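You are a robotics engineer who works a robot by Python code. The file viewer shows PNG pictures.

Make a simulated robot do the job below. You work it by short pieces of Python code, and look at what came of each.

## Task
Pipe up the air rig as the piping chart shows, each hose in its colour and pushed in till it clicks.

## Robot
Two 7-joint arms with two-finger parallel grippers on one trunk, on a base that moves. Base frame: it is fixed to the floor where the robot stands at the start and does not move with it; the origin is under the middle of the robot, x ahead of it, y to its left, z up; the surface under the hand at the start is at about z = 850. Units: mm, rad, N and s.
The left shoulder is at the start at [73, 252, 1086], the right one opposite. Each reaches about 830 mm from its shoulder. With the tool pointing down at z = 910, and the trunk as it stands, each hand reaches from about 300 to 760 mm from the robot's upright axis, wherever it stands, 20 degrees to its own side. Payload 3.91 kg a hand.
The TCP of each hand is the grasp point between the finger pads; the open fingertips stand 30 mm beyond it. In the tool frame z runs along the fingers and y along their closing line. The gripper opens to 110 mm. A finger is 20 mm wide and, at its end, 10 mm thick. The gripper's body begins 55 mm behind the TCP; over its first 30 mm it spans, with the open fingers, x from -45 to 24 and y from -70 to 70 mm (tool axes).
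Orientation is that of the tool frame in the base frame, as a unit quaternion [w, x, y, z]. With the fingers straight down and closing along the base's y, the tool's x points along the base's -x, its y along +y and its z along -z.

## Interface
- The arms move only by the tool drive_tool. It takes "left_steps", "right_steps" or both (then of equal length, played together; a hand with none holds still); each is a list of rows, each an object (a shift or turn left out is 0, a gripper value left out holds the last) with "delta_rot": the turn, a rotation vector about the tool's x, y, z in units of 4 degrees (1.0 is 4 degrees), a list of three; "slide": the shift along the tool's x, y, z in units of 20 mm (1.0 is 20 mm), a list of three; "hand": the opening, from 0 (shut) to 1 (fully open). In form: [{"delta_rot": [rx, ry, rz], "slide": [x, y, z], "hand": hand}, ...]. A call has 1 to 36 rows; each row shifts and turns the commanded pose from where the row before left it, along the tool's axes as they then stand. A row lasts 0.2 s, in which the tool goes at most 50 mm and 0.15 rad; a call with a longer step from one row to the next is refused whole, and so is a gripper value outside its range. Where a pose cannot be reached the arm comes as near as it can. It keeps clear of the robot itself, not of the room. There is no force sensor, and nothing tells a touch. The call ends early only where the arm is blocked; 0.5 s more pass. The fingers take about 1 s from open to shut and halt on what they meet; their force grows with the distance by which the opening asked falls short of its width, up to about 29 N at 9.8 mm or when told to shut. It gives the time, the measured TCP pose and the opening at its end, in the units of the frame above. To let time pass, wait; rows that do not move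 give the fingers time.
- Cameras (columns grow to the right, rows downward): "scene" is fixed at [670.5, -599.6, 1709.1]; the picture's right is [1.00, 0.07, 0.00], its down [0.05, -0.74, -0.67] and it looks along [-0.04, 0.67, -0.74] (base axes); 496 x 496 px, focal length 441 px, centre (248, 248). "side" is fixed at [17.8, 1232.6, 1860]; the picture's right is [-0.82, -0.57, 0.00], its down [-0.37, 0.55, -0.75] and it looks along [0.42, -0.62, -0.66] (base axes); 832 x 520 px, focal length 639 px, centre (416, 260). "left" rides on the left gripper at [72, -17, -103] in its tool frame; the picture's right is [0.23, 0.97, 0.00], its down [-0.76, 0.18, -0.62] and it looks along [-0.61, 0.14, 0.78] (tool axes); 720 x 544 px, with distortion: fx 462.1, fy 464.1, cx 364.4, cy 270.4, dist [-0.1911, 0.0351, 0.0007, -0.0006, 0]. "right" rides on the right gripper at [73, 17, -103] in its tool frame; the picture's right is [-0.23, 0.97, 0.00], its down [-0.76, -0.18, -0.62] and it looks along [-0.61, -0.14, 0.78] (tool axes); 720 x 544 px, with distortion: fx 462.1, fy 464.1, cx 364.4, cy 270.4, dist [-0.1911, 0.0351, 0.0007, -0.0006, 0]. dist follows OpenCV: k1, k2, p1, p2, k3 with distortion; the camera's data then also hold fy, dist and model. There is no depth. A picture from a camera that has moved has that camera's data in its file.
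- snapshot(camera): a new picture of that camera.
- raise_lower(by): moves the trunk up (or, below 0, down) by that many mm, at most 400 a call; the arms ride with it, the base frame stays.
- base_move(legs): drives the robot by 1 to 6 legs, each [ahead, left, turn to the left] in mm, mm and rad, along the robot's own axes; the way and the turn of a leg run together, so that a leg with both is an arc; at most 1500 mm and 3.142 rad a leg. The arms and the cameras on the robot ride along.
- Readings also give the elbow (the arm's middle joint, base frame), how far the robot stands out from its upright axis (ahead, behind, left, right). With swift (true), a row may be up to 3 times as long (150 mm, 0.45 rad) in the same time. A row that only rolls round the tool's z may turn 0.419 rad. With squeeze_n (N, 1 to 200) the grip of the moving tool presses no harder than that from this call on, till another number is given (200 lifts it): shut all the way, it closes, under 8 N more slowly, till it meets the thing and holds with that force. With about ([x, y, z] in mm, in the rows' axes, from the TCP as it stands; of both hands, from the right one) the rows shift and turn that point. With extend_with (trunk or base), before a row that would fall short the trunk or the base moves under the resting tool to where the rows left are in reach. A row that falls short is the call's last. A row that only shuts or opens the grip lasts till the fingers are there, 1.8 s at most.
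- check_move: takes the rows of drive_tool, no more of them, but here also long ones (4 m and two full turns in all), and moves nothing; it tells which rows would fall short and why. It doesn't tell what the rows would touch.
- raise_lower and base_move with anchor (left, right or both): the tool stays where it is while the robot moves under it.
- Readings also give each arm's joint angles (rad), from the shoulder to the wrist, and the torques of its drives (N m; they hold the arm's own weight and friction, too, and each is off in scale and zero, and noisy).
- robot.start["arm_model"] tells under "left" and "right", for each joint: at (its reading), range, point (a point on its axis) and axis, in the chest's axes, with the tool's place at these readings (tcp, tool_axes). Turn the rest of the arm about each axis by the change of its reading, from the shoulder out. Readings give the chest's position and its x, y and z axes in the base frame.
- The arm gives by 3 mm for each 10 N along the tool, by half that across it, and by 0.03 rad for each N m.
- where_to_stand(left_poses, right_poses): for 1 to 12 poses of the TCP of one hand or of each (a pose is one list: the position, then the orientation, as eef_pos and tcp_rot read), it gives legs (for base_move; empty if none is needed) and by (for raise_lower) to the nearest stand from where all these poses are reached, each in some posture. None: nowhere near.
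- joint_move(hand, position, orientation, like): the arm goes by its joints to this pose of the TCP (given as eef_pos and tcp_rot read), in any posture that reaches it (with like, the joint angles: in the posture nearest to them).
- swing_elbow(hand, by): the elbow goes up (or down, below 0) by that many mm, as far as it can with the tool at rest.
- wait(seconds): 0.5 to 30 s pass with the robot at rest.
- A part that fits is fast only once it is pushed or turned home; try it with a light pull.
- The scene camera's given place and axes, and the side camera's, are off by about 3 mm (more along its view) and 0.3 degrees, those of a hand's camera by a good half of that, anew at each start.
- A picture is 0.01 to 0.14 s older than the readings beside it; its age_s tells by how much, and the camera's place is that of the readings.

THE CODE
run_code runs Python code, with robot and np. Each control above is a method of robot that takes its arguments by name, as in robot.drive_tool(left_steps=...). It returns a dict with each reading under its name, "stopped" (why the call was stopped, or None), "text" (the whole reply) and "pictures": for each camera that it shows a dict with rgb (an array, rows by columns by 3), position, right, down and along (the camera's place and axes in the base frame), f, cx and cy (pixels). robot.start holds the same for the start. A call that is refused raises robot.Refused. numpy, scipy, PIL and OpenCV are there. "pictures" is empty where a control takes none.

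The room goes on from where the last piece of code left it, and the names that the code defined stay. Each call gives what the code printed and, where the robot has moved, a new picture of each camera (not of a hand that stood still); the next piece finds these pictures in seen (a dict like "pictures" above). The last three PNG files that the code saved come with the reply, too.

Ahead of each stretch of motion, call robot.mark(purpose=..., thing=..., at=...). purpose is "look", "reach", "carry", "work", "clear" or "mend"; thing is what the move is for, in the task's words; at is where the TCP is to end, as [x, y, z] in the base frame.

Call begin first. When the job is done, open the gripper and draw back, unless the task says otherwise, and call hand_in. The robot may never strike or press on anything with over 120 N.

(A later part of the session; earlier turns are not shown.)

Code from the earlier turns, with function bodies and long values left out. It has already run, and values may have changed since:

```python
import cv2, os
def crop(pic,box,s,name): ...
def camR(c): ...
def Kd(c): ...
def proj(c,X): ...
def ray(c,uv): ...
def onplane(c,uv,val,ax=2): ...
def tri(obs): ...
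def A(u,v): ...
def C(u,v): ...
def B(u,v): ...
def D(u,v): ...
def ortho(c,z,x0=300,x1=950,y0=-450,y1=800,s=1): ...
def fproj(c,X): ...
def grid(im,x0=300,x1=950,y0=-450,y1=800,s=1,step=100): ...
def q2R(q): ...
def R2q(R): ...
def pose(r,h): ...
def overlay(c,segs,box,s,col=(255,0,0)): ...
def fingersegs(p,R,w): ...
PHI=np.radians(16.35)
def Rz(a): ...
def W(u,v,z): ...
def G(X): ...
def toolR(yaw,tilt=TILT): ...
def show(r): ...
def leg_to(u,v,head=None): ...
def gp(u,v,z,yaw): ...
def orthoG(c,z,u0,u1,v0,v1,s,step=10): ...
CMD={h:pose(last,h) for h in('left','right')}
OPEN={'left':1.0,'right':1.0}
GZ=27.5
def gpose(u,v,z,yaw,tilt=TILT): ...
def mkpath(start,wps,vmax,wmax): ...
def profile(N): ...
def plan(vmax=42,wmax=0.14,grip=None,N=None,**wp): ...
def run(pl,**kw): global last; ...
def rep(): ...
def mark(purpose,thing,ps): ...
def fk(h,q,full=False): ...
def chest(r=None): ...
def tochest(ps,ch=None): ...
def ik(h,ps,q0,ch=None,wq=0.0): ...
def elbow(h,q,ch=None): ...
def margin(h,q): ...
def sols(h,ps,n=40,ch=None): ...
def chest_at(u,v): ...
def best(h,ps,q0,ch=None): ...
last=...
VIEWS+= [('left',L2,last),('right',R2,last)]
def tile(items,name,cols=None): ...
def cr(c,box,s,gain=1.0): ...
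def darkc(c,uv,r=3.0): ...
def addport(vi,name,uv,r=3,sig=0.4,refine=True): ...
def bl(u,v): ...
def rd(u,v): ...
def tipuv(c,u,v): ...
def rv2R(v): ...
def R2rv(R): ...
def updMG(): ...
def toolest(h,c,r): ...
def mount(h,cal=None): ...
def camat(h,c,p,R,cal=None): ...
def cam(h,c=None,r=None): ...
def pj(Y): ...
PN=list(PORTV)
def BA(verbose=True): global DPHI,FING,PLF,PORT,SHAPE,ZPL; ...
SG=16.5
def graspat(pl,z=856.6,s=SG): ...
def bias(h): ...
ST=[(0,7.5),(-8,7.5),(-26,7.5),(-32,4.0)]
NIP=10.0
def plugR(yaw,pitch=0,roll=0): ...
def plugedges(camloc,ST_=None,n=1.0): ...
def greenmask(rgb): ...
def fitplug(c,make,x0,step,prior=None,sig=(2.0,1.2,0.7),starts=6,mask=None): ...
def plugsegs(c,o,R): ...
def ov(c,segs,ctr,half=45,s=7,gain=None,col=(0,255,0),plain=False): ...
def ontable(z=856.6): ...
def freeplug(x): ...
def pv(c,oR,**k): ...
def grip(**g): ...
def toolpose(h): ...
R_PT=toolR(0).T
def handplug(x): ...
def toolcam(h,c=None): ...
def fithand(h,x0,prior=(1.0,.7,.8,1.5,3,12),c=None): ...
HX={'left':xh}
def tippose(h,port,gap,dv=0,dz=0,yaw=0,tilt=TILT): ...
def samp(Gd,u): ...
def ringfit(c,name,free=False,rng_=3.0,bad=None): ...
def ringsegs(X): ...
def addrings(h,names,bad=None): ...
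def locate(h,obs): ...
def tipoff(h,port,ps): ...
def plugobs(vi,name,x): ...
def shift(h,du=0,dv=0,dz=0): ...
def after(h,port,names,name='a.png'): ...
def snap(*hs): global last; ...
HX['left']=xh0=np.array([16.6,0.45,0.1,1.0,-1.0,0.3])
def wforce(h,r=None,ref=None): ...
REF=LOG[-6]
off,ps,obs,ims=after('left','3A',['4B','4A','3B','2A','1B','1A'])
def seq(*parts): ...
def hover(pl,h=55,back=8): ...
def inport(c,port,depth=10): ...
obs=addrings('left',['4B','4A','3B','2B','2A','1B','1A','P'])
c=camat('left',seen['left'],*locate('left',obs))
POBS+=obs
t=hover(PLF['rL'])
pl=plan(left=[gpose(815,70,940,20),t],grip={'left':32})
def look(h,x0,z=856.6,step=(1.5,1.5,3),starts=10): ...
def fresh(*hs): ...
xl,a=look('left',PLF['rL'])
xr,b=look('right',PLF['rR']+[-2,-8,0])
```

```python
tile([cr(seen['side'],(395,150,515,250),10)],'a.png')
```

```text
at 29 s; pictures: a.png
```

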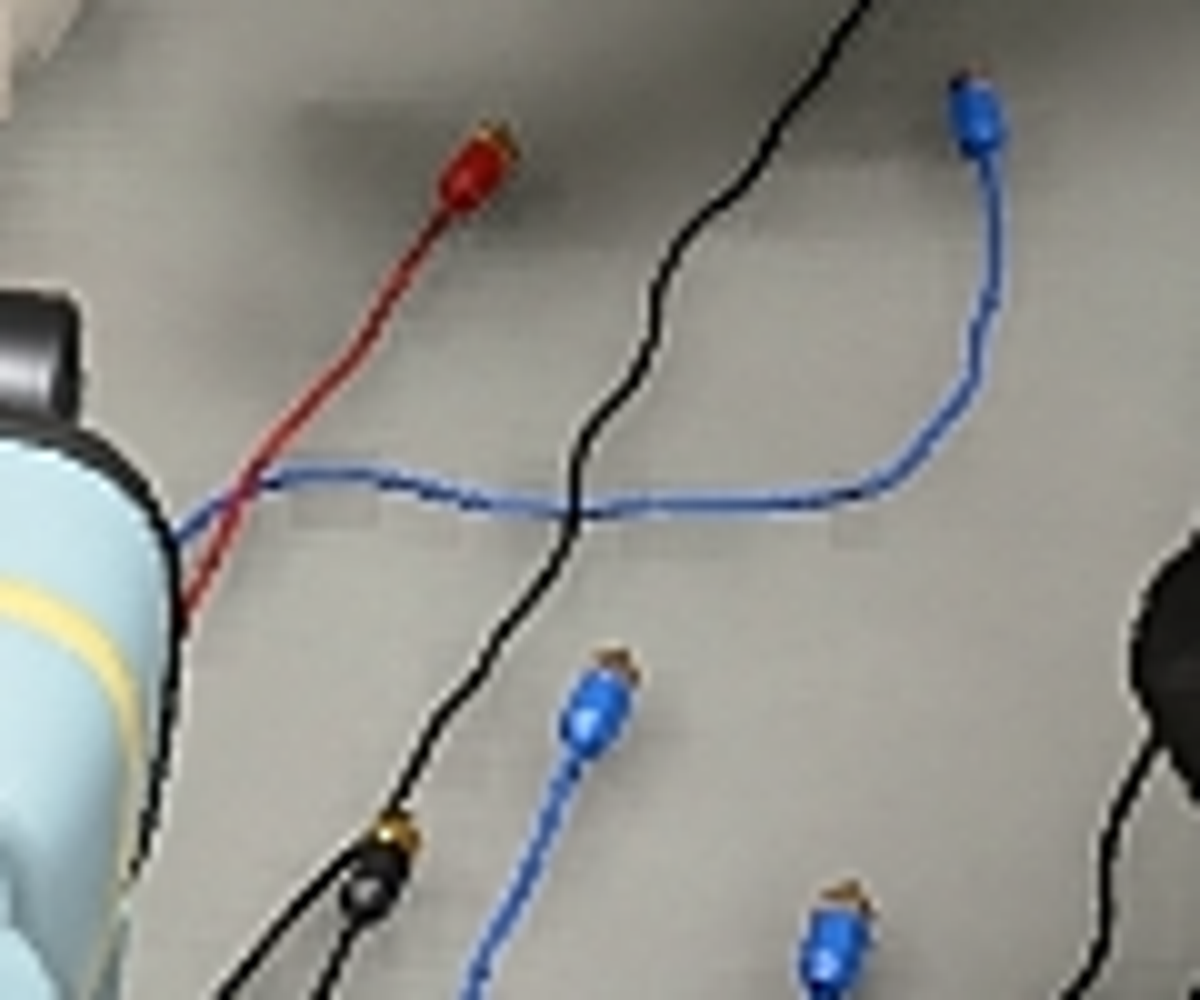

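```python
def rebias(*hs,k=0.8):
    for h in hs:
        p,R=toolpose(h); b=p-CMD[h][0]; r=R2rv(R@CMD[h][1].T); print(h,'bias',G(b),(G(r)*1000).round())
        CMD[h]=(CMD[h][0]+k*b,rv2R(0.6*r)@CMD[h][1])
ZG=856.7
def pick(thing,**pls):
    wp={}
    for h,x in pls.items():
        t=graspat(x,ZG); wp[h]=[(t[0]+[0,0,18],t[1]),t]
    pl=seq(dict(vmax=25,**wp),dict(**{h:[w[-1]] for h,w in wp.items()}),('grip',{h:0 for h in pls}))
    ck=robot.check_move(**pl[0])['text']; print(ck)
    if 'every row' not in ck: return
    mark('reach',thing,pl[1][list(pls)[0]]); run(pl); fresh(*pls); ims=[]
    for h,x in pls.items():
        p,R=toolpose(h); o,Rp=ontable()(x); x0=np.r_[R_PT.T@(R.T@(o-p)-[0,0,GZ]),0,0,0]; print(h,'expected in hand',x0); x0[1]=0.2 if h=='left' else 0
        xh,s,tc=fithand(h,x0,prior=(1.5,.6,.6,1.5,2,12)); print(h,'in hand',xh,round(s,2)); HX[h]=xh; H0[h]=xh.copy(); ims.append(pv(tc,handplug(xh),half=55,s=5))
    tile(ims,'a.png')
H0={}
rebias('left','right'); pick('red hose',left=xl,right=xr)
```

```text
left bias [-2.61  0.84  0.69] [-4.  2.  2.]
right bias [-1.12 -0.84  0.  ] [1. 3. 3.]
every row is in reach
t 30.8 stopped None chest [ 327.57   85.34 1097.7 ]
  left grip pt [754.92 289.37 856.27] err [ 3.39  0.79 -0.46] rot err mrad [ 4.  2. -4.] w 14.1 q [2.292, 0.621, -1.862, 1.929, 1.525, -1.585, 2.658]
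  right grip pt [ 759.33 -295.59  858.44] err [0.98 1.02 1.74] rot err mrad [-0.  2. -2.] w 14.1 q [2.347, 1.058, -1.932, 1.899, -1.667, 1.599, -0.66]
left expected in hand [14.66  3.5  -0.23  0.    0.    0.  ]
left in hand [15.24  0.56 -0.08  0.33 -1.65 -8.66] 1.28
right expected in hand [16.55 -1.1  -1.58  0.    0.    0.  ]
right in hand [16.26 -0.27 -1.86 -0.11 -0.5   7.19] 1.28
at 31 s; pictures: scene, right, left, side, a.png
```

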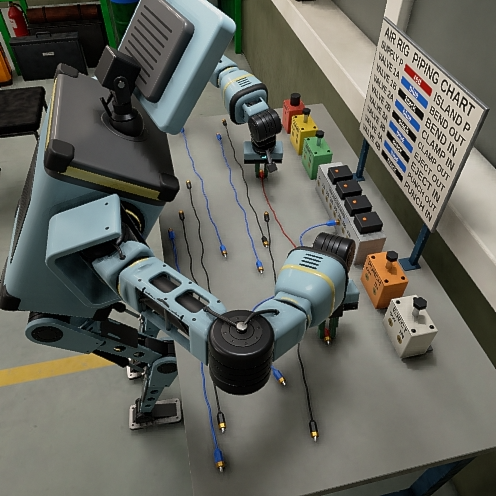

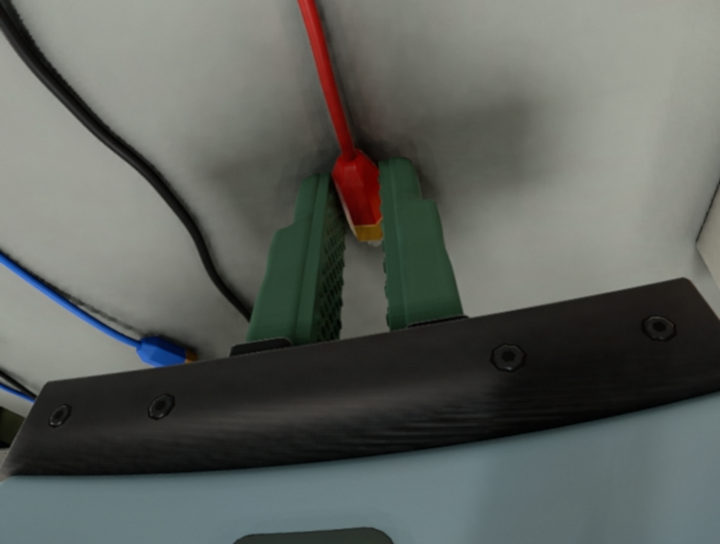

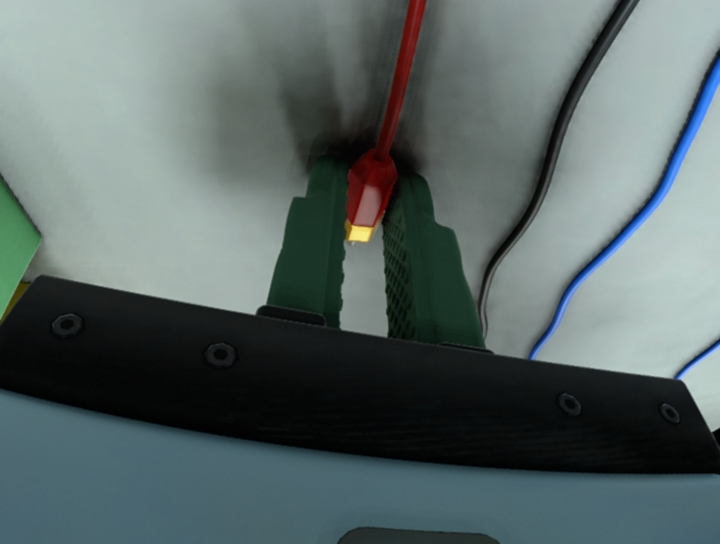

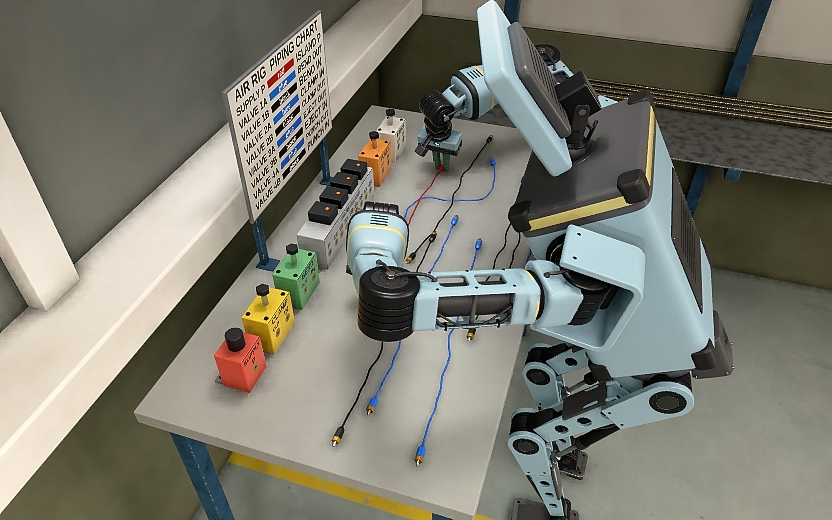

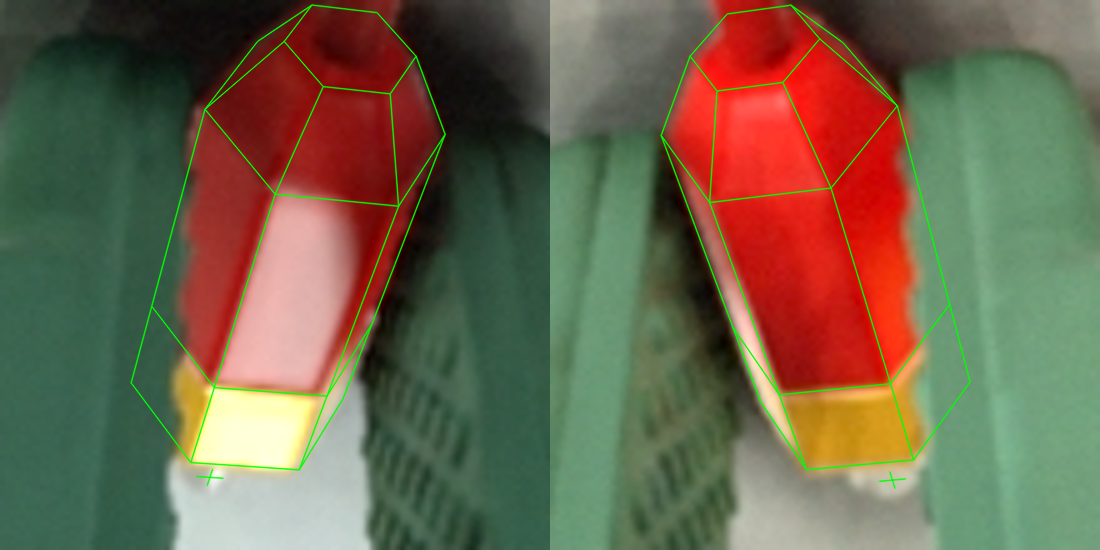

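```python
ZG=855.8
def cur(h): 
    p,R=CMD[h]; g=G(p+R@[0,0,GZ]); d=G(R@R_PT[:,0]); return np.r_[g,np.degrees(np.arctan2(d[1],d[0]))]
def carrywp(h,port,zt=965,um=815,f=0.62,gap=9):
    a=cur(h); pv_=PORT[port][1]; dv=pv_-a[1]; inw=-1 if h=='left' else 1
    return [gpose(a[0]+2,a[1]+inw*6,a[2]+35,a[3]*0.94),gpose(um,a[1]+dv*f,zt,a[3]*0.32),gpose(843,pv_-np.sign(dv)*4,908,a[3]*0.02),tippose(h,port,gap)]
def dists(pl):
    st={h:CMD[h] for h in('left','right')}; out=[]
    for i in range(len(next(iter(pl[0].values())))):
        for h in st:
            if h+'_steps' in pl[0]:
                r=pl[0][h+'_steps'][i]; p,R=st[h]; st[h]=(p+R@np.array(r.get('slide',[0,0,0]))*20,R@rv2R(np.array(r.get('delta_rot',[0,0,0]))*np.radians(4)))
        g={h:G(st[h][0]+st[h][1]@[0,0,GZ]) for h in st}; out.append(np.r_[g['left'],g['right'],np.linalg.norm(g['left']-g['right'])])
    return np.array(out).round()
pl=plan(left=carrywp('left','SUP'),right=carrywp('right','P'),vmax=42)
print(dists(pl)); ck=robot.check_move(**pl[0])['text']; print(ck)
if 'every row' in ck:
    mark('carry','red hose',pl[1]['right']); run(pl)
```

```text
[[ 752.  286.  869.  759. -295.  873.  581.]
 [ 754.  282.  893.  761. -287.  897.  569.]
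 [ 758.  288.  911.  766. -265.  915.  553.]
 [ 765.  303.  926.  773. -233.  929.  536.]
 [ 773.  322.  937.  780. -196.  941.  517.]
 [ 782.  344.  947.  788. -156.  950.  500.]
 [ 790.  367.  955.  795. -116.  956.  484.]
 [ 799.  392.  960.  803.  -76.  961.  468.]
 [ 807.  415.  964.  810.  -36.  964.  451.]
 [ 815.  437.  965.  817.    5.  965.  432.]
 [ 822.  459.  960.  823.   45.  960.  413.]
 [ 829.  480.  949.  829.   85.  950.  395.]
 [ 836.  503.  933.  834.  123.  936.  379.]
 [ 842.  524.  911.  841.  159.  916.  365.]
 [ 854.  529.  896.  852.  173.  899.  356.]
 [ 862.  529.  890.  861.  173.  891.  356.]]
every row is in reach
t 34.5 stopped None chest [ 326.64   85.72 1097.6 ]
  left grip pt [863.17 527.54 889.65] err [ 1.37 -1.43  0.14] rot err mrad [ 3. -2.  0.] w 14.1 q [2.279, 1.103, -1.784, 1.534, 1.539, -1.279, 0.429]
  right grip pt [863.06 176.1  892.68] err [2.15 2.81 1.56] rot err mrad [ 1. -6. -4.] w 14.0 q [2.229, -0.094, -1.719, 1.134, -1.644, 1.393, -1.881]
at 34 s; pictures: scene, right, left, side
```

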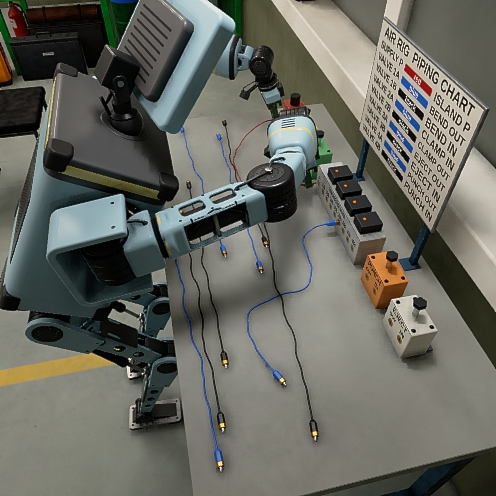

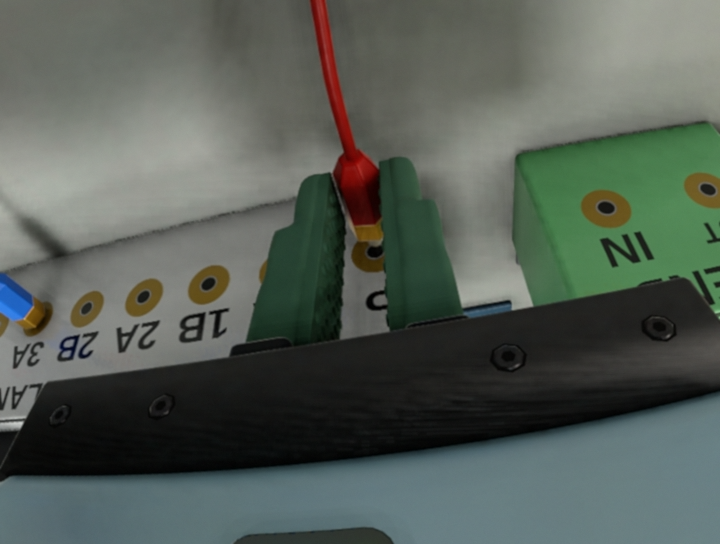

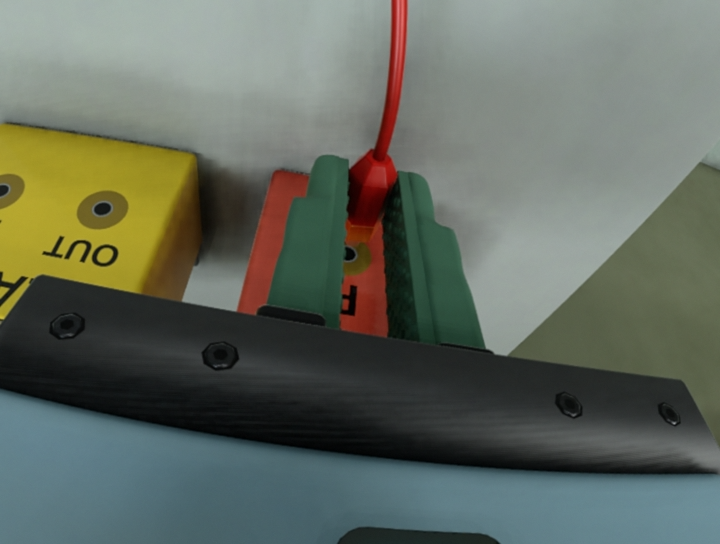

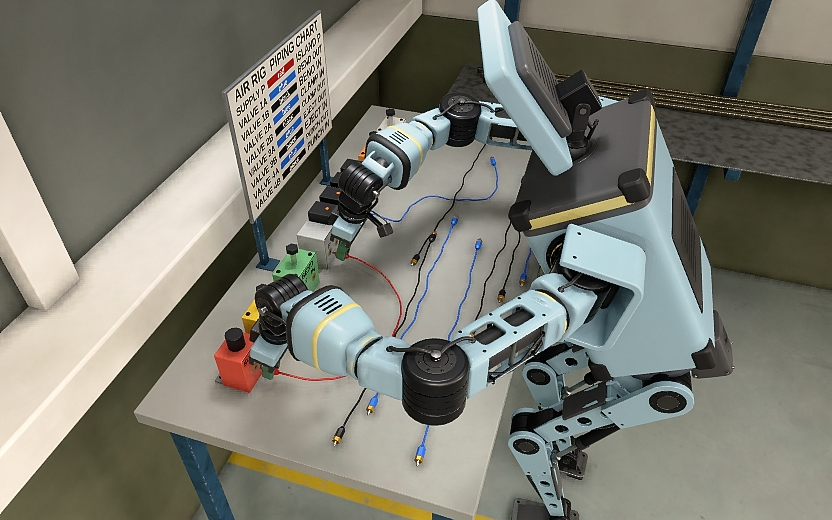

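```python
def plugmask(h):
    tc=toolcam(h); o,R=handplug(HX[h]); m=np.zeros((544,720),np.uint8); an=np.radians(np.arange(6)*60)
    body=np.array([o+R@[s,r*np.cos(a),r*np.sin(a)] for s,r in ST for a in an]); nip=np.array([o+R@[s,r*np.cos(a),r*np.sin(a)] for s,r in[(0,3),(8,3),(10.2,1.5)] for a in an])
    for X in(body,nip): cv2.fillConvexPoly(m,cv2.convexHull(fproj(tc,X).astype(np.int32)),1)
    return m.astype(bool)
def bodymask(h):
    c=seen[h]; m=np.zeros((544,720),np.uint8)
    pts=[(0,320),(36,272),(690,376),(720,440),(720,544),(0,544)] if h=='left' else [(0,460),(42,378),(690,275),(720,320),(720,544),(0,544)]
    cv2.fillPoly(m,[np.array(pts,np.int32)],1); return m.astype(bool)
DONE={'3A'}
def visports(h):
    c=cam(h); out=[]
    for n in PN:
        if n in DONE: continue
        X=W(*PORT[n]); uv=fproj(c,X)[0]
        if 12<uv[0]<708 and 12<uv[1]<500 and np.linalg.norm(X-c['position'])<330 and not bodymask(h)[int(uv[1]),int(uv[0])]: out.append(n)
    return out
def addrings(h,names,bad=None,quiet=False):
    vi=len(VIEWS)-1
    while VIEWS[vi][0]!=h: vi-=1
    c=cam(*VIEWS[vi]); out=[]; txt=[]
    for n in names:
        x,s,vs,uv=ringfit(c,n,rng_=2.5,bad=bad); q=s/(sum(vs)/2+1e-6)
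        good=q>1.45 and sum(vs)>.6 and np.abs(x).max()<3
        txt.append(f"{n}{x.round(1)} q{q:.1f} v{vs[0]:.1f}/{vs[1]:.1f}"+('' if good else ' SKIP'))
        if good: out.append((vi,n,uv,0.3 if min(vs)>.7 else 0.6 if vs[0]>.3 else 1.0))
    if not quiet: print(' ',h,'rings:','; '.join(txt))
    return out
def align(h,port,keep=True,refit=True):
    if refit:
        xh,s,tc=fithand(h,H0[h],prior=(1.0,.6,.6,1.5,2.5,12)); print(h,'in hand',xh,'at grasp',H0[h],round(s,2)); HX[h]=xh
    obs=addrings(h,visports(h),plugmask(h)|bodymask(h)); ps=locate(h,obs) if obs else toolpose(h)
    if keep: POBS.extend(obs)
    off=tipoff(h,port,ps); c=camat(h,seen[h],*ps); o,Rp=handplug(HX[h]); oR=(ps[0]+ps[1]@o,ps[1]@Rp)
    print('  tool-cmd',G(ps[0]-CMD[h][0]))
    return off,[ov(c,plugsegs(c,*oR)+ringsegs(PORT[port]),oR[0]-3*oR[1][:,0],half=65,s=5),ov(c,[],oR[0]-3*oR[1][:,0],half=65,s=5)]
fresh('left','right'); n0=len(POBS)
ol,a=align('left','SUP'); orr,b=align('right','P'); tile(a+b,'a.png',2)
updMG(); BA()
ol,a=align('left','SUP',False,False); orr,b=align('right','P',False,False); tile(a+b,'a.png',2)
```

```text
left in hand [15.51 -0.05 -0.44 -0.03 -1.58 -9.68] at grasp [15.24  0.56 -0.08  0.33 -1.65 -8.66] 1.18
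  left rings: SUP[-1.2 -0.2] q2.1 v0.4/0.4; CLout[-1.7 -0.4] q2.0 v1.0/1.0
 locate [ 0.52  1.21 -0.15] [ 0.24 -0.01  1.03] res 0.33
left SUP tip offset (u,v,z) [-6.8  -0.41 -0.  ] yaw 0.1 pitch -1.5
  tool-cmd [1.88 0.14 0.29]
right in hand [16.46  0.28 -2.25 -0.2  -1.29 13.41] at grasp [16.26 -0.27 -1.86 -0.11 -0.5   7.19] 1.26
  right rings: BEin[-1.   0.6] q2.1 v1.0/1.0; P[-0.2  0.7] q2.2 v0.6/0.4; 1A[0.1 0.7] q1.6 v0.0/0.2 SKIP; 1B[0.1 0.8] q2.1 v1.0/1.0; 2A[0.3 0.7] q2.0 v1.0/1.0; 2B[0.3 0.8] q1.8 v1.0/1.0
 locate [-0.83  0.4   0.  ] [1.   0.53 0.44] res 0.43
right P tip offset (u,v,z) [-6.59  2.4   1.18] yaw -0.4 pitch -1.0
  tool-cmd [2.07 1.93 1.54]
cal L [-1.09 -0.97  0.88 -0.55 -2.   -4.71] [0.27 0.21 0.45 1.04 1.5  0.96]
cal R [-0.4   0.11  0.52 -2.84 -0.47 -0.32] [0.28 0.24 0.45 1.22 1.61 1.15]
plane [895.84  -0.16 889.35] [0.32 0.8  0.48]
{'SUP': 528.8, 'CLout': 435.7, 'CLin': 391.7, 'BEout': 305.7, 'BEin': 261.8, 'P': 172.7, '1A': 134.7, '1B': 102.7, '2A': 70.6, '2B': 38.6, '3A': 6.6, '3B': -25.4, '4A': -57.5, '4B': -89.5, 'PUout': -183.5, 'PUin': -227.5, 'EJout': -314.2, 'EJin': -358.1}
shape [  7.47   7.95  25.86  10.14 856.98] [0.07 0.18 0.2  0.41 0.66] fing [ 0.92  9.54 29.89] [0.1  0.07 0.38]
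{'b3L': array([798.19, 214.26,  87.33]), 'rR': array([ 760.77, -305.16,  -92.69]), 'rL': array([755.08, 301.13,  78.  ]), 'bBL': array([695.72, 614.56,  90.  ]), 'b2L': array([660.78, 533.72,  90.  ])}
rms [0.2, 0.73, 0.05, 0.38] dv rms [0.18 0.35 0.22 0.45 0.31 0.33]
  left rings: SUP[-0.5 -0.3] q2.1 v0.4/0.4; CLout[-0.8 -0.4] q2.0 v1.0/1.0
 locate [0.32 0.54 0.08] [-0.1  -0.14  0.64] res 0.23
left SUP tip offset (u,v,z) [-6.81 -0.42 -0.04] yaw 0.0 pitch -1.5
  tool-cmd [ 1.64 -0.54  0.46]
  right rings: BEout[-0.3  0.3] q2.0 v1.0/0.7; BEin[-0.1  0.4] q2.1 v1.0/1.0; P[0.1 0.4] q2.2 v0.6/0.4; 1A[0.3 0.4] q1.6 v0.0/0.2 SKIP; 1B[0.3 0.4] q2.1 v1.0/1.0; 2A[0.4 0.4] q2.0 v1.0/1.0; 2B[0.4 0.5] q1.8 v1.0/1.0
 locate [-0.36 -0.06 -0.09] [ 0.34  0.23 -0.03] res 0.21
right P tip offset (u,v,z) [-6.15  2.2   0.8 ] yaw -0.4 pitch -1.0
  tool-cmd [2.3  1.47 1.37]
at 34 s; pictures: a.png
```

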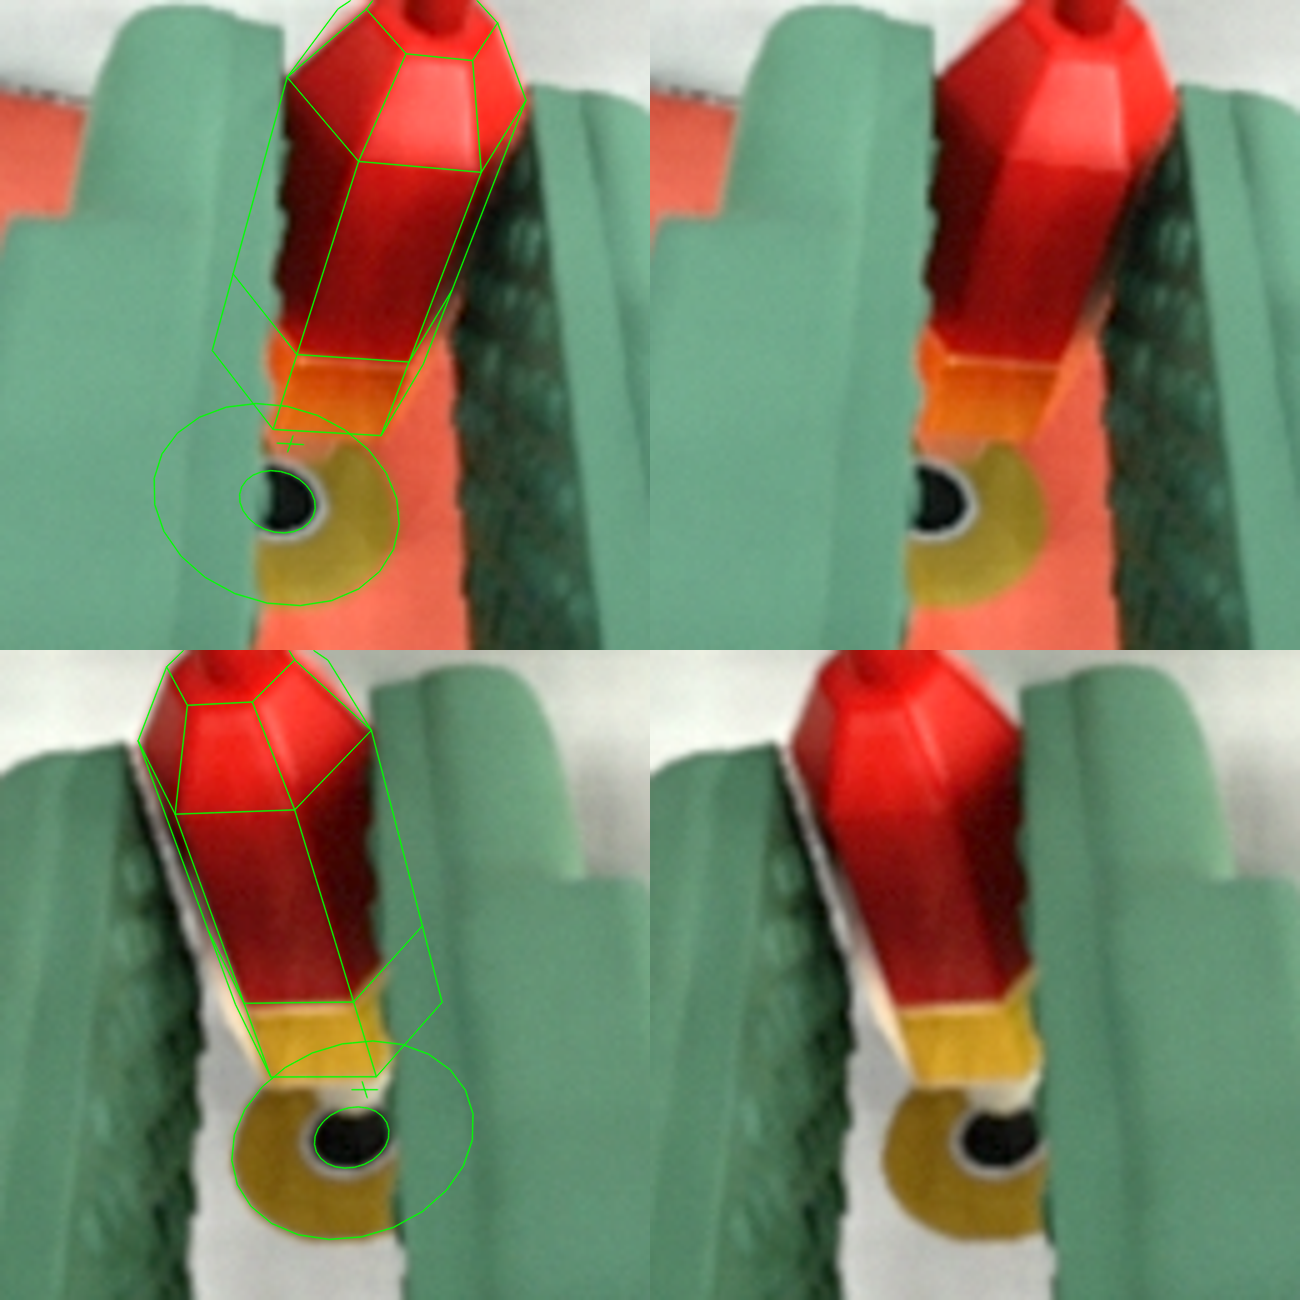

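```python
AIM={'left':np.array([0,0.2,-0.3]),'right':np.array([0,0,-0.3])}
def tomouth(thing,gap=1.5,**offs):
    wp={h:[shift(h,*(AIM[h]+[-gap,0,0]-o))] for h,o in offs.items()}
    pl=plan(vmax=4,**wp); mark('work',thing,pl[1][list(offs)[0]]); run(pl); fresh(*offs)
tomouth('red hose',left=ol,right=orr)
ol,a=align('left','SUP'); orr,b=align('right','P'); tile(a+b,'a.png',2)
```

```text
t 35.2 stopped None chest [ 327.02   85.6  1097.5 ]
  left grip pt [869.61 530.13 891.04] err [2.55 0.53 1.8 ] rot err mrad [ 3. -0.  2.] w 14.1 q [2.276, 1.087, -1.778, 1.508, 1.545, -1.281, 0.419]
  right grip pt [867.73 171.6  892.46] err [2.22 0.5  2.46] rot err mrad [ 1. -4. -4.] w 14.0 q [2.224, -0.091, -1.721, 1.122, -1.646, 1.388, -1.895]
left in hand [15.6   0.5  -0.34  0.71 -1.29 -6.76] at grasp [15.24  0.56 -0.08  0.33 -1.65 -8.66] 1.21
  left rings: SUP[0.2 0.2] q1.8 v0.2/0.3 SKIP; CLout[0.  0.2] q2.0 v1.0/1.0
 locate [-0.07  0.   -0.08] [ 0.06  0.06 -0.06] res 0.03
left SUP tip offset (u,v,z) [-1.37  0.81  0.38] yaw 0.8 pitch -1.3
  tool-cmd [ 1.73 -0.64  1.04]
right in hand [16.51  0.31 -2.22 -0.16 -1.05 13.42] at grasp [16.26 -0.27 -1.86 -0.11 -0.5   7.19] 1.26
  right rings: BEin[-0.1  1.5] q2.1 v1.0/1.0; P[-0.4  1.7] q1.9 v0.3/0.3; 1A[-0.4  1.4] q1.6 v0.0/0.2 SKIP; 1B[-0.4  1.5] q2.1 v1.0/1.0; 2A[-0.4  1.5] q2.0 v1.0/1.0; 2B[-0.5  1.5] q1.8 v1.0/1.0
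 locate [ 0.2   0.21 -1.63] [0.08 0.52 0.37] res 0.3
right P tip offset (u,v,z) [-1.96 -0.41 -1.09] yaw -0.3 pitch -0.9
  tool-cmd [1.87 0.98 0.6 ]
at 35 s; pictures: scene, right, left, side, a.png
```

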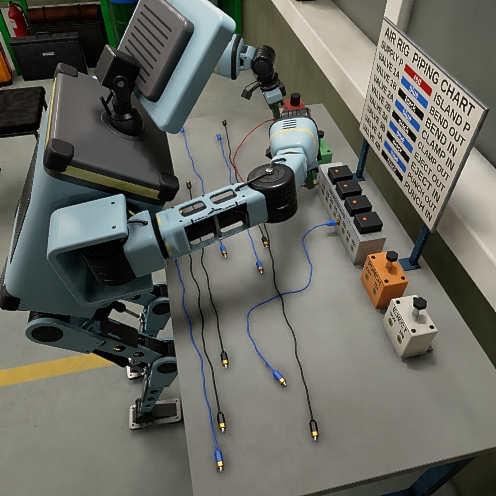

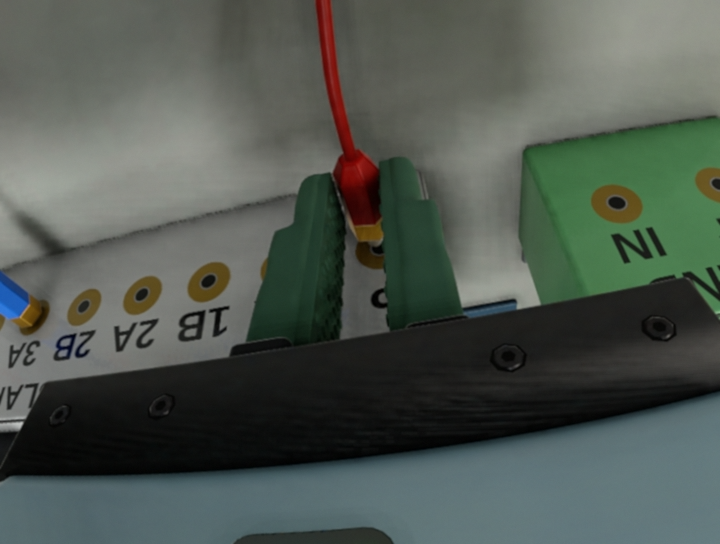

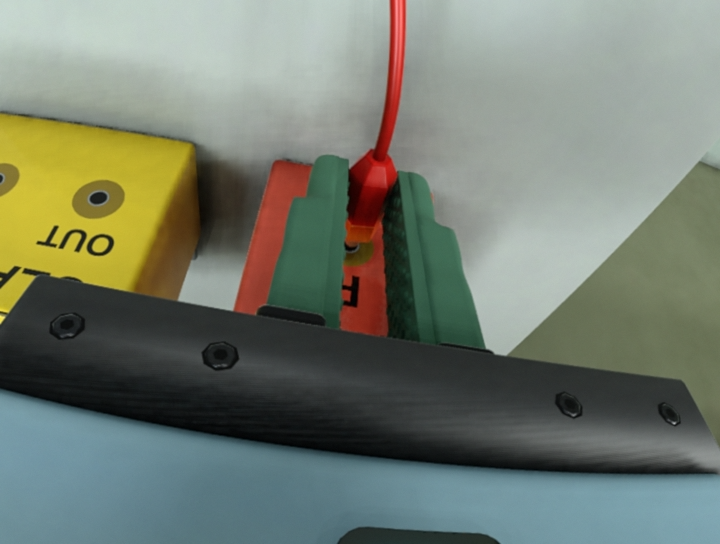

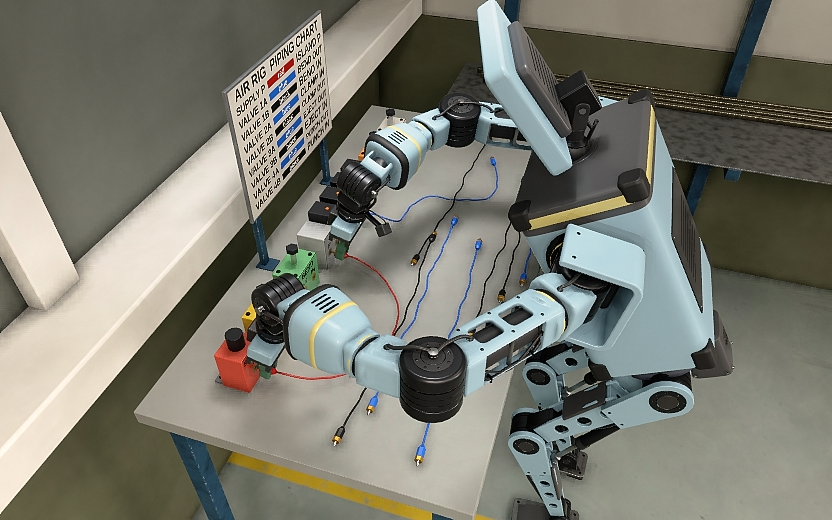

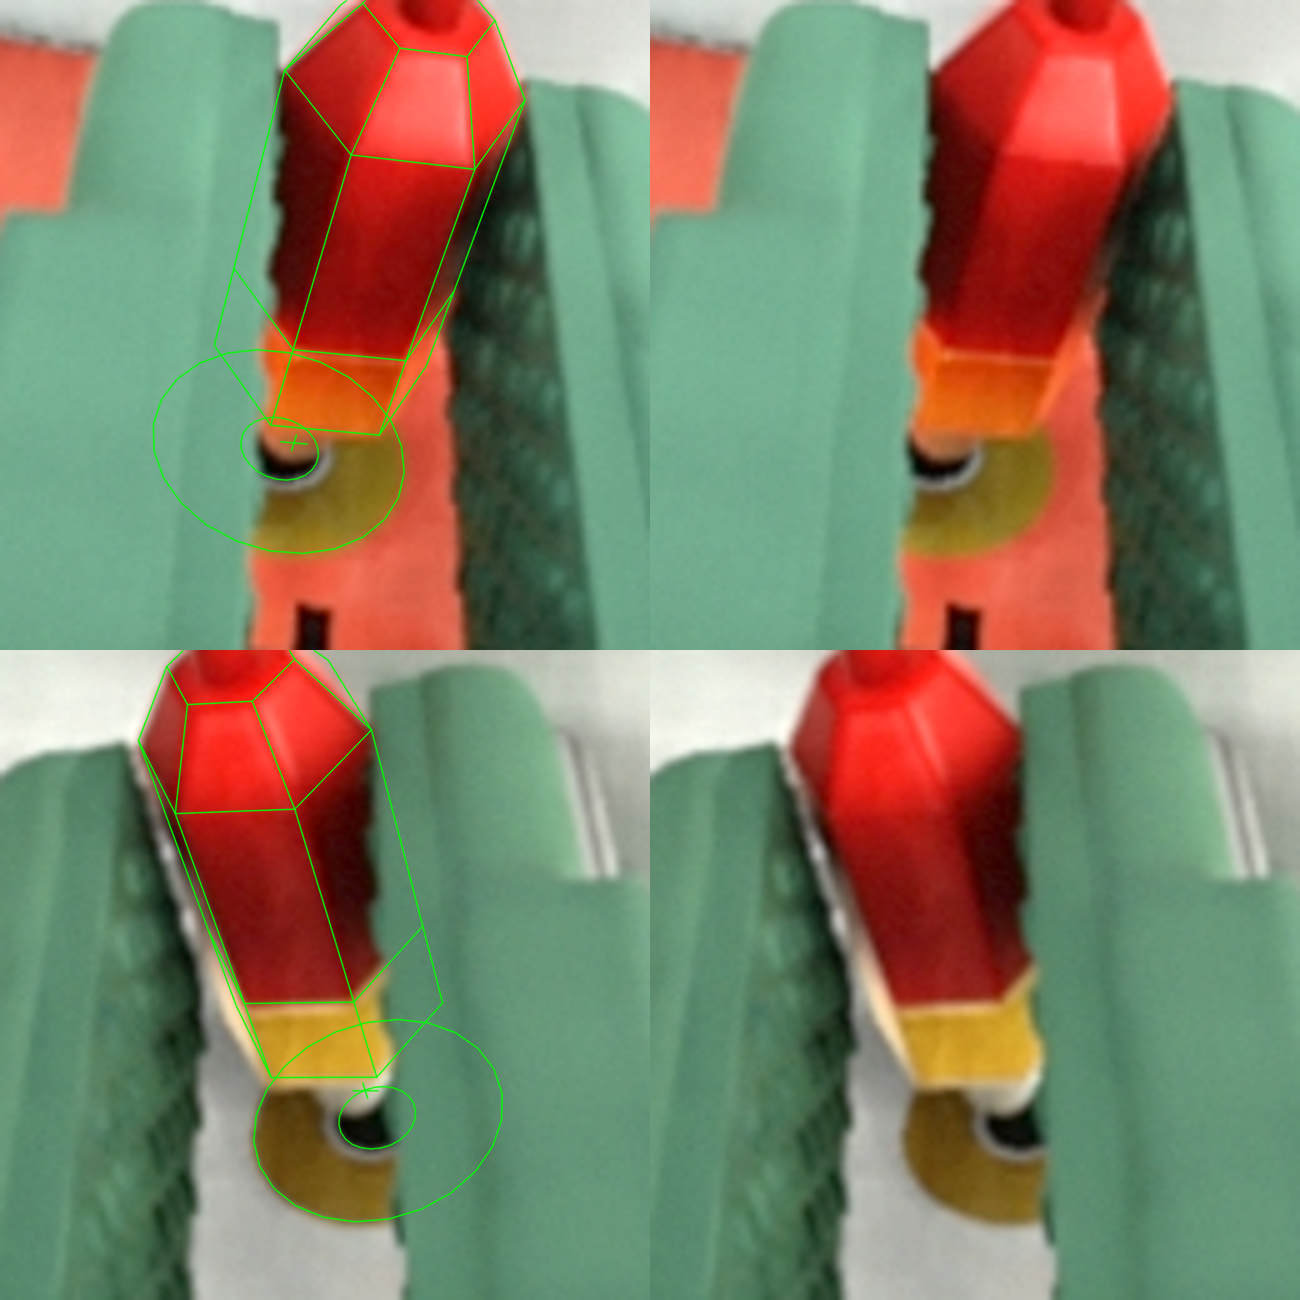

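```python
REF=last; SEAT=8.6
def press(thing,over,**offs):
    global REF,C0
    REF=last; wp={}; C0={}
    for h,o in offs.items():
        d=AIM[h]-o; C0[h]=shift(h,d[0]+SEAT,d[1],d[2])
        wp[h]=[shift(h,max(0.5,d[0]-1),d[1]*.9,d[2]*.9),shift(h,d[0]+SEAT+over[h],d[1],d[2])]
    pl=plan(vmax=4.5,**wp); mark('work',thing,C0[list(offs)[0]]); run(pl); fresh(*offs)
    print('force',{h:round(wforce(h,last,REF),1) for h in offs})
press('red hose',{'left':14,'right':10.5},left=ol,right=orr)
o1,a=align('left','SUP',False); o2,b=align('right','P',False); tile(a+b,'a.png',2)
```

```text
t 37.0 stopped None chest [ 324.16   84.36 1098.9 ]
  left grip pt [881.07 528.43 889.97] err [-9.29 -0.54  1.58] rot err mrad [ 2. 25. -0.] w 14.0 q [2.253, 1.023, -1.766, 1.403, 1.571, -1.299, 0.372]
  right grip pt [879.47 172.64 892.75] err [-6.67  1.1   2.07] rot err mrad [ 0. 13.  2.] w 13.9 q [2.208, -0.129, -1.714, 1.002, -1.625, 1.395, -1.984]
force {'left': 26.4, 'right': 12.1}
left in hand [15.49  0.62 -0.37  0.71 -1.48 -5.84] at grasp [15.24  0.56 -0.08  0.33 -1.65 -8.66] 1.21
  left rings: SUP[-0.1  0.4] q1.2 v0.0/0.3 SKIP; CLout[-0.  -0.4] q2.0 v1.0/1.0
 locate [ 0.14 -0.06  0.19] [-0.15 -0.12  0.1 ] res 0.07
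left SUP tip offset (u,v,z) [10.49  0.53 -1.4 ] yaw 0.7 pitch -2.8
  tool-cmd [-9.6  -0.34  0.78]
right in hand [16.46 -0.49 -2.15 -1.08 -1.08  8.79] at grasp [16.26 -0.27 -1.86 -0.11 -0.5   7.19] 1.22
  right rings: BEin[-0.4  0.6] q2.1 v1.0/1.0; P[0.2 1.6] q1.1 v0.0/0.2 SKIP; 1A[-0.7  0.6] q2.0 v0.5/0.6; 1B[-0.6  0.6] q2.1 v1.0/1.0; 2A[-0.5  0.6] q1.9 v1.0/1.0; 2B[-0.6  0.6] q1.7 v1.0/1.0
 locate [ 0.11  0.45 -0.72] [0.09 0.15 0.01] res 0.25
right P tip offset (u,v,z) [ 9.78 -0.35 -0.42] yaw -1.0 pitch -1.7
  tool-cmd [-7.    1.49  0.87]
at 37 s; pictures: scene, right, left, side, a.png
```

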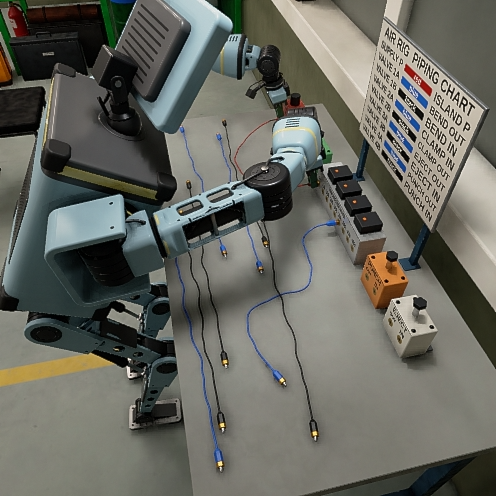

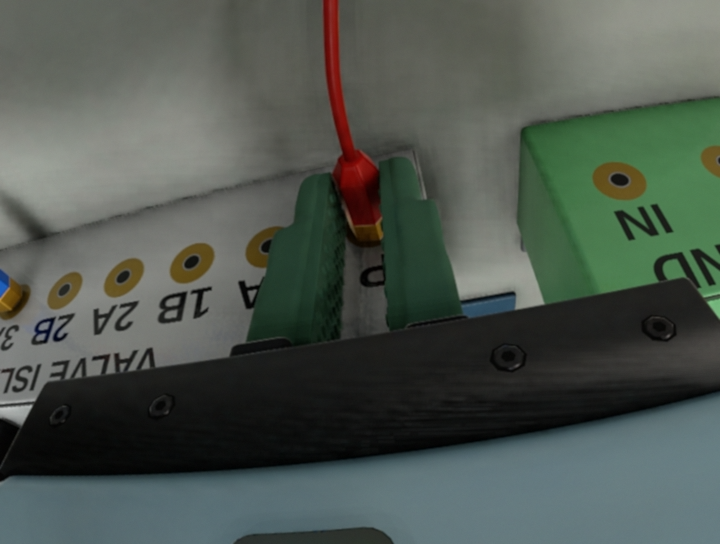

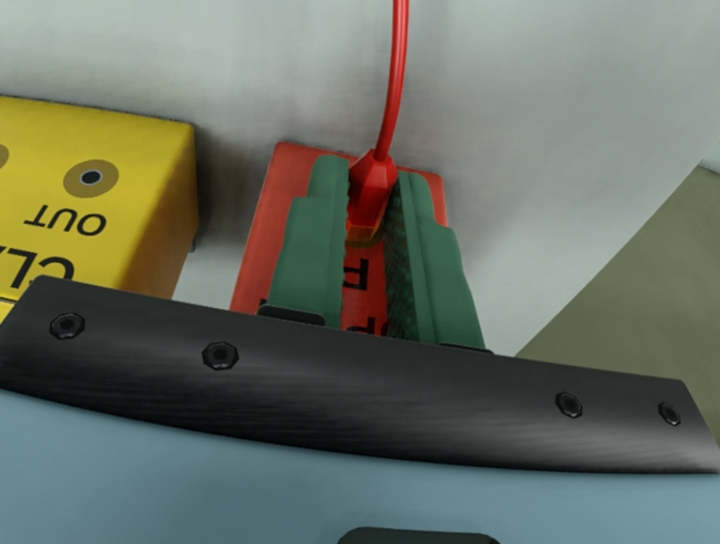

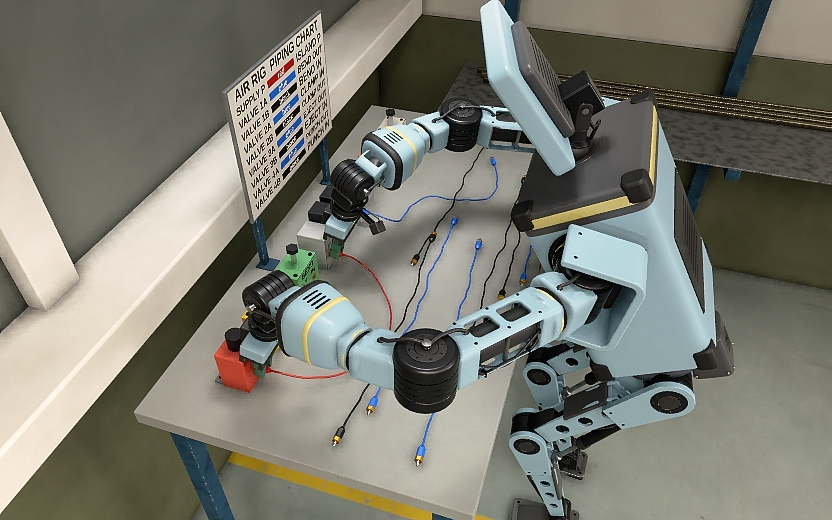

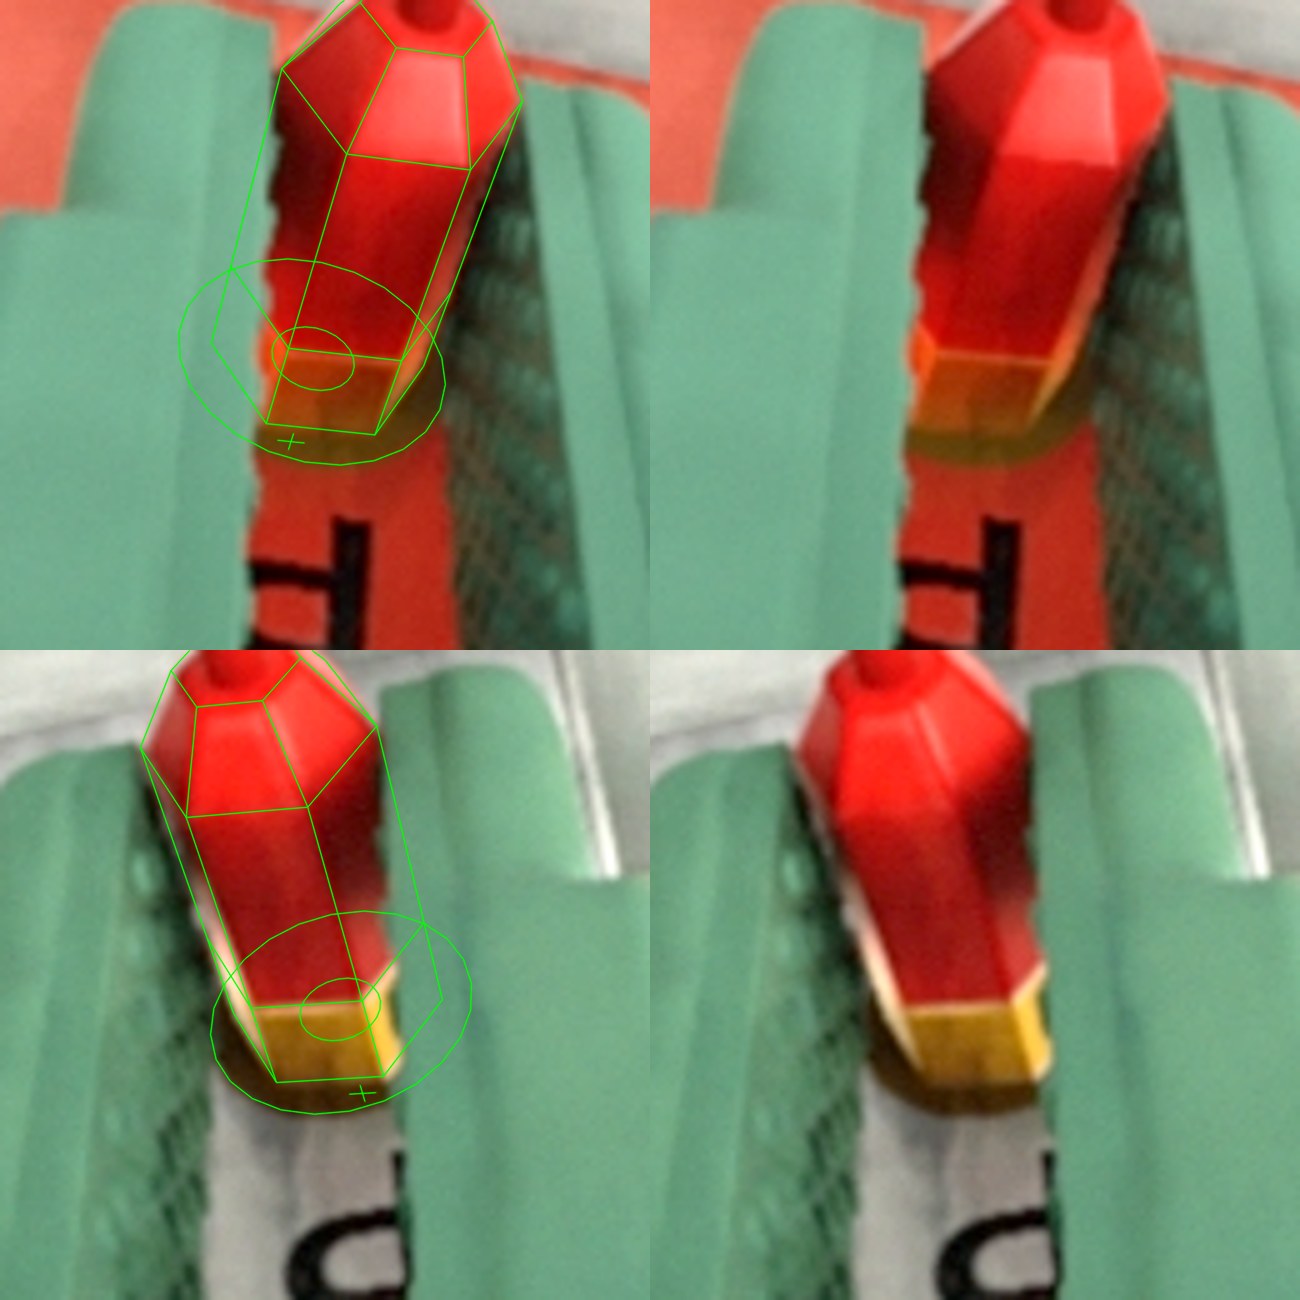

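```python
def tug(thing,ports,d=4.0):
    wp={h:[(C0[h][0]+W(-d,0,0),C0[h][1])] for h in ports}
    pl=plan(vmax=7,**wp); mark('work',thing,C0[list(ports)[0]]); run(pl); fresh(*ports)
    print('force',{h:round(wforce(h,last,REF),1) for h in ports}); ims=[]
    for h,p_ in ports.items(): o,a=align(h,p_,False,False); ims+=a[:1]
    tile(ims,'a.png')
tug('red hose',{'left':'SUP','right':'P'})
```

```text
t 38.2 stopped None chest [ 329.09   85.2  1098.7 ]
  left grip pt [879.32 528.21 889.44] err [ 5.93 -0.77  0.78] rot err mrad [  3. -14.   0.] w 14.0 q [2.255, 1.07, -1.758, 1.478, 1.536, -1.271, 0.407]
  right grip pt [878.63 173.53 891.25] err [6.26 1.77 0.37] rot err mrad [  9. -15.   1.] w 13.9 q [2.22, -0.099, -1.719, 1.087, -1.653, 1.375, -1.925]
force {'left': -9.7, 'right': -8.2}
  left rings: SUP[0.2 0.6] q1.3 v0.0/0.3 SKIP; CLout[0.3 0.1] q2.0 v1.0/1.0
 locate [-0.11 -0.18  0.01] [-0.06  0.01 -0.13] res 0.06
left SUP tip offset (u,v,z) [ 9.82  0.59 -1.01] yaw 0.7 pitch -0.7
  tool-cmd [ 6.71 -0.3  -0.05]
  right rings: BEin[0.3 0.3] q2.1 v1.0/1.0; P[0.5 1.2] q1.2 v0.0/0.2 SKIP; 1A[-0.3  0.3] q2.0 v0.4/0.6; 1B[-0.2  0.4] q2.2 v1.0/1.0; 2A[-0.3  0.4] q2.0 v1.0/1.0; 2B[-0.3  0.4] q1.7 v1.0/1.0
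 locate [ 0.33 -0.02 -0.64] [-0.08  0.03 -0.26] res 0.31
right P tip offset (u,v,z) [ 9.67 -0.41 -0.34] yaw -1.0 pitch -0.2
  tool-cmd [6.64 1.2  0.08]
at 38 s; pictures: scene, side, a.png
```

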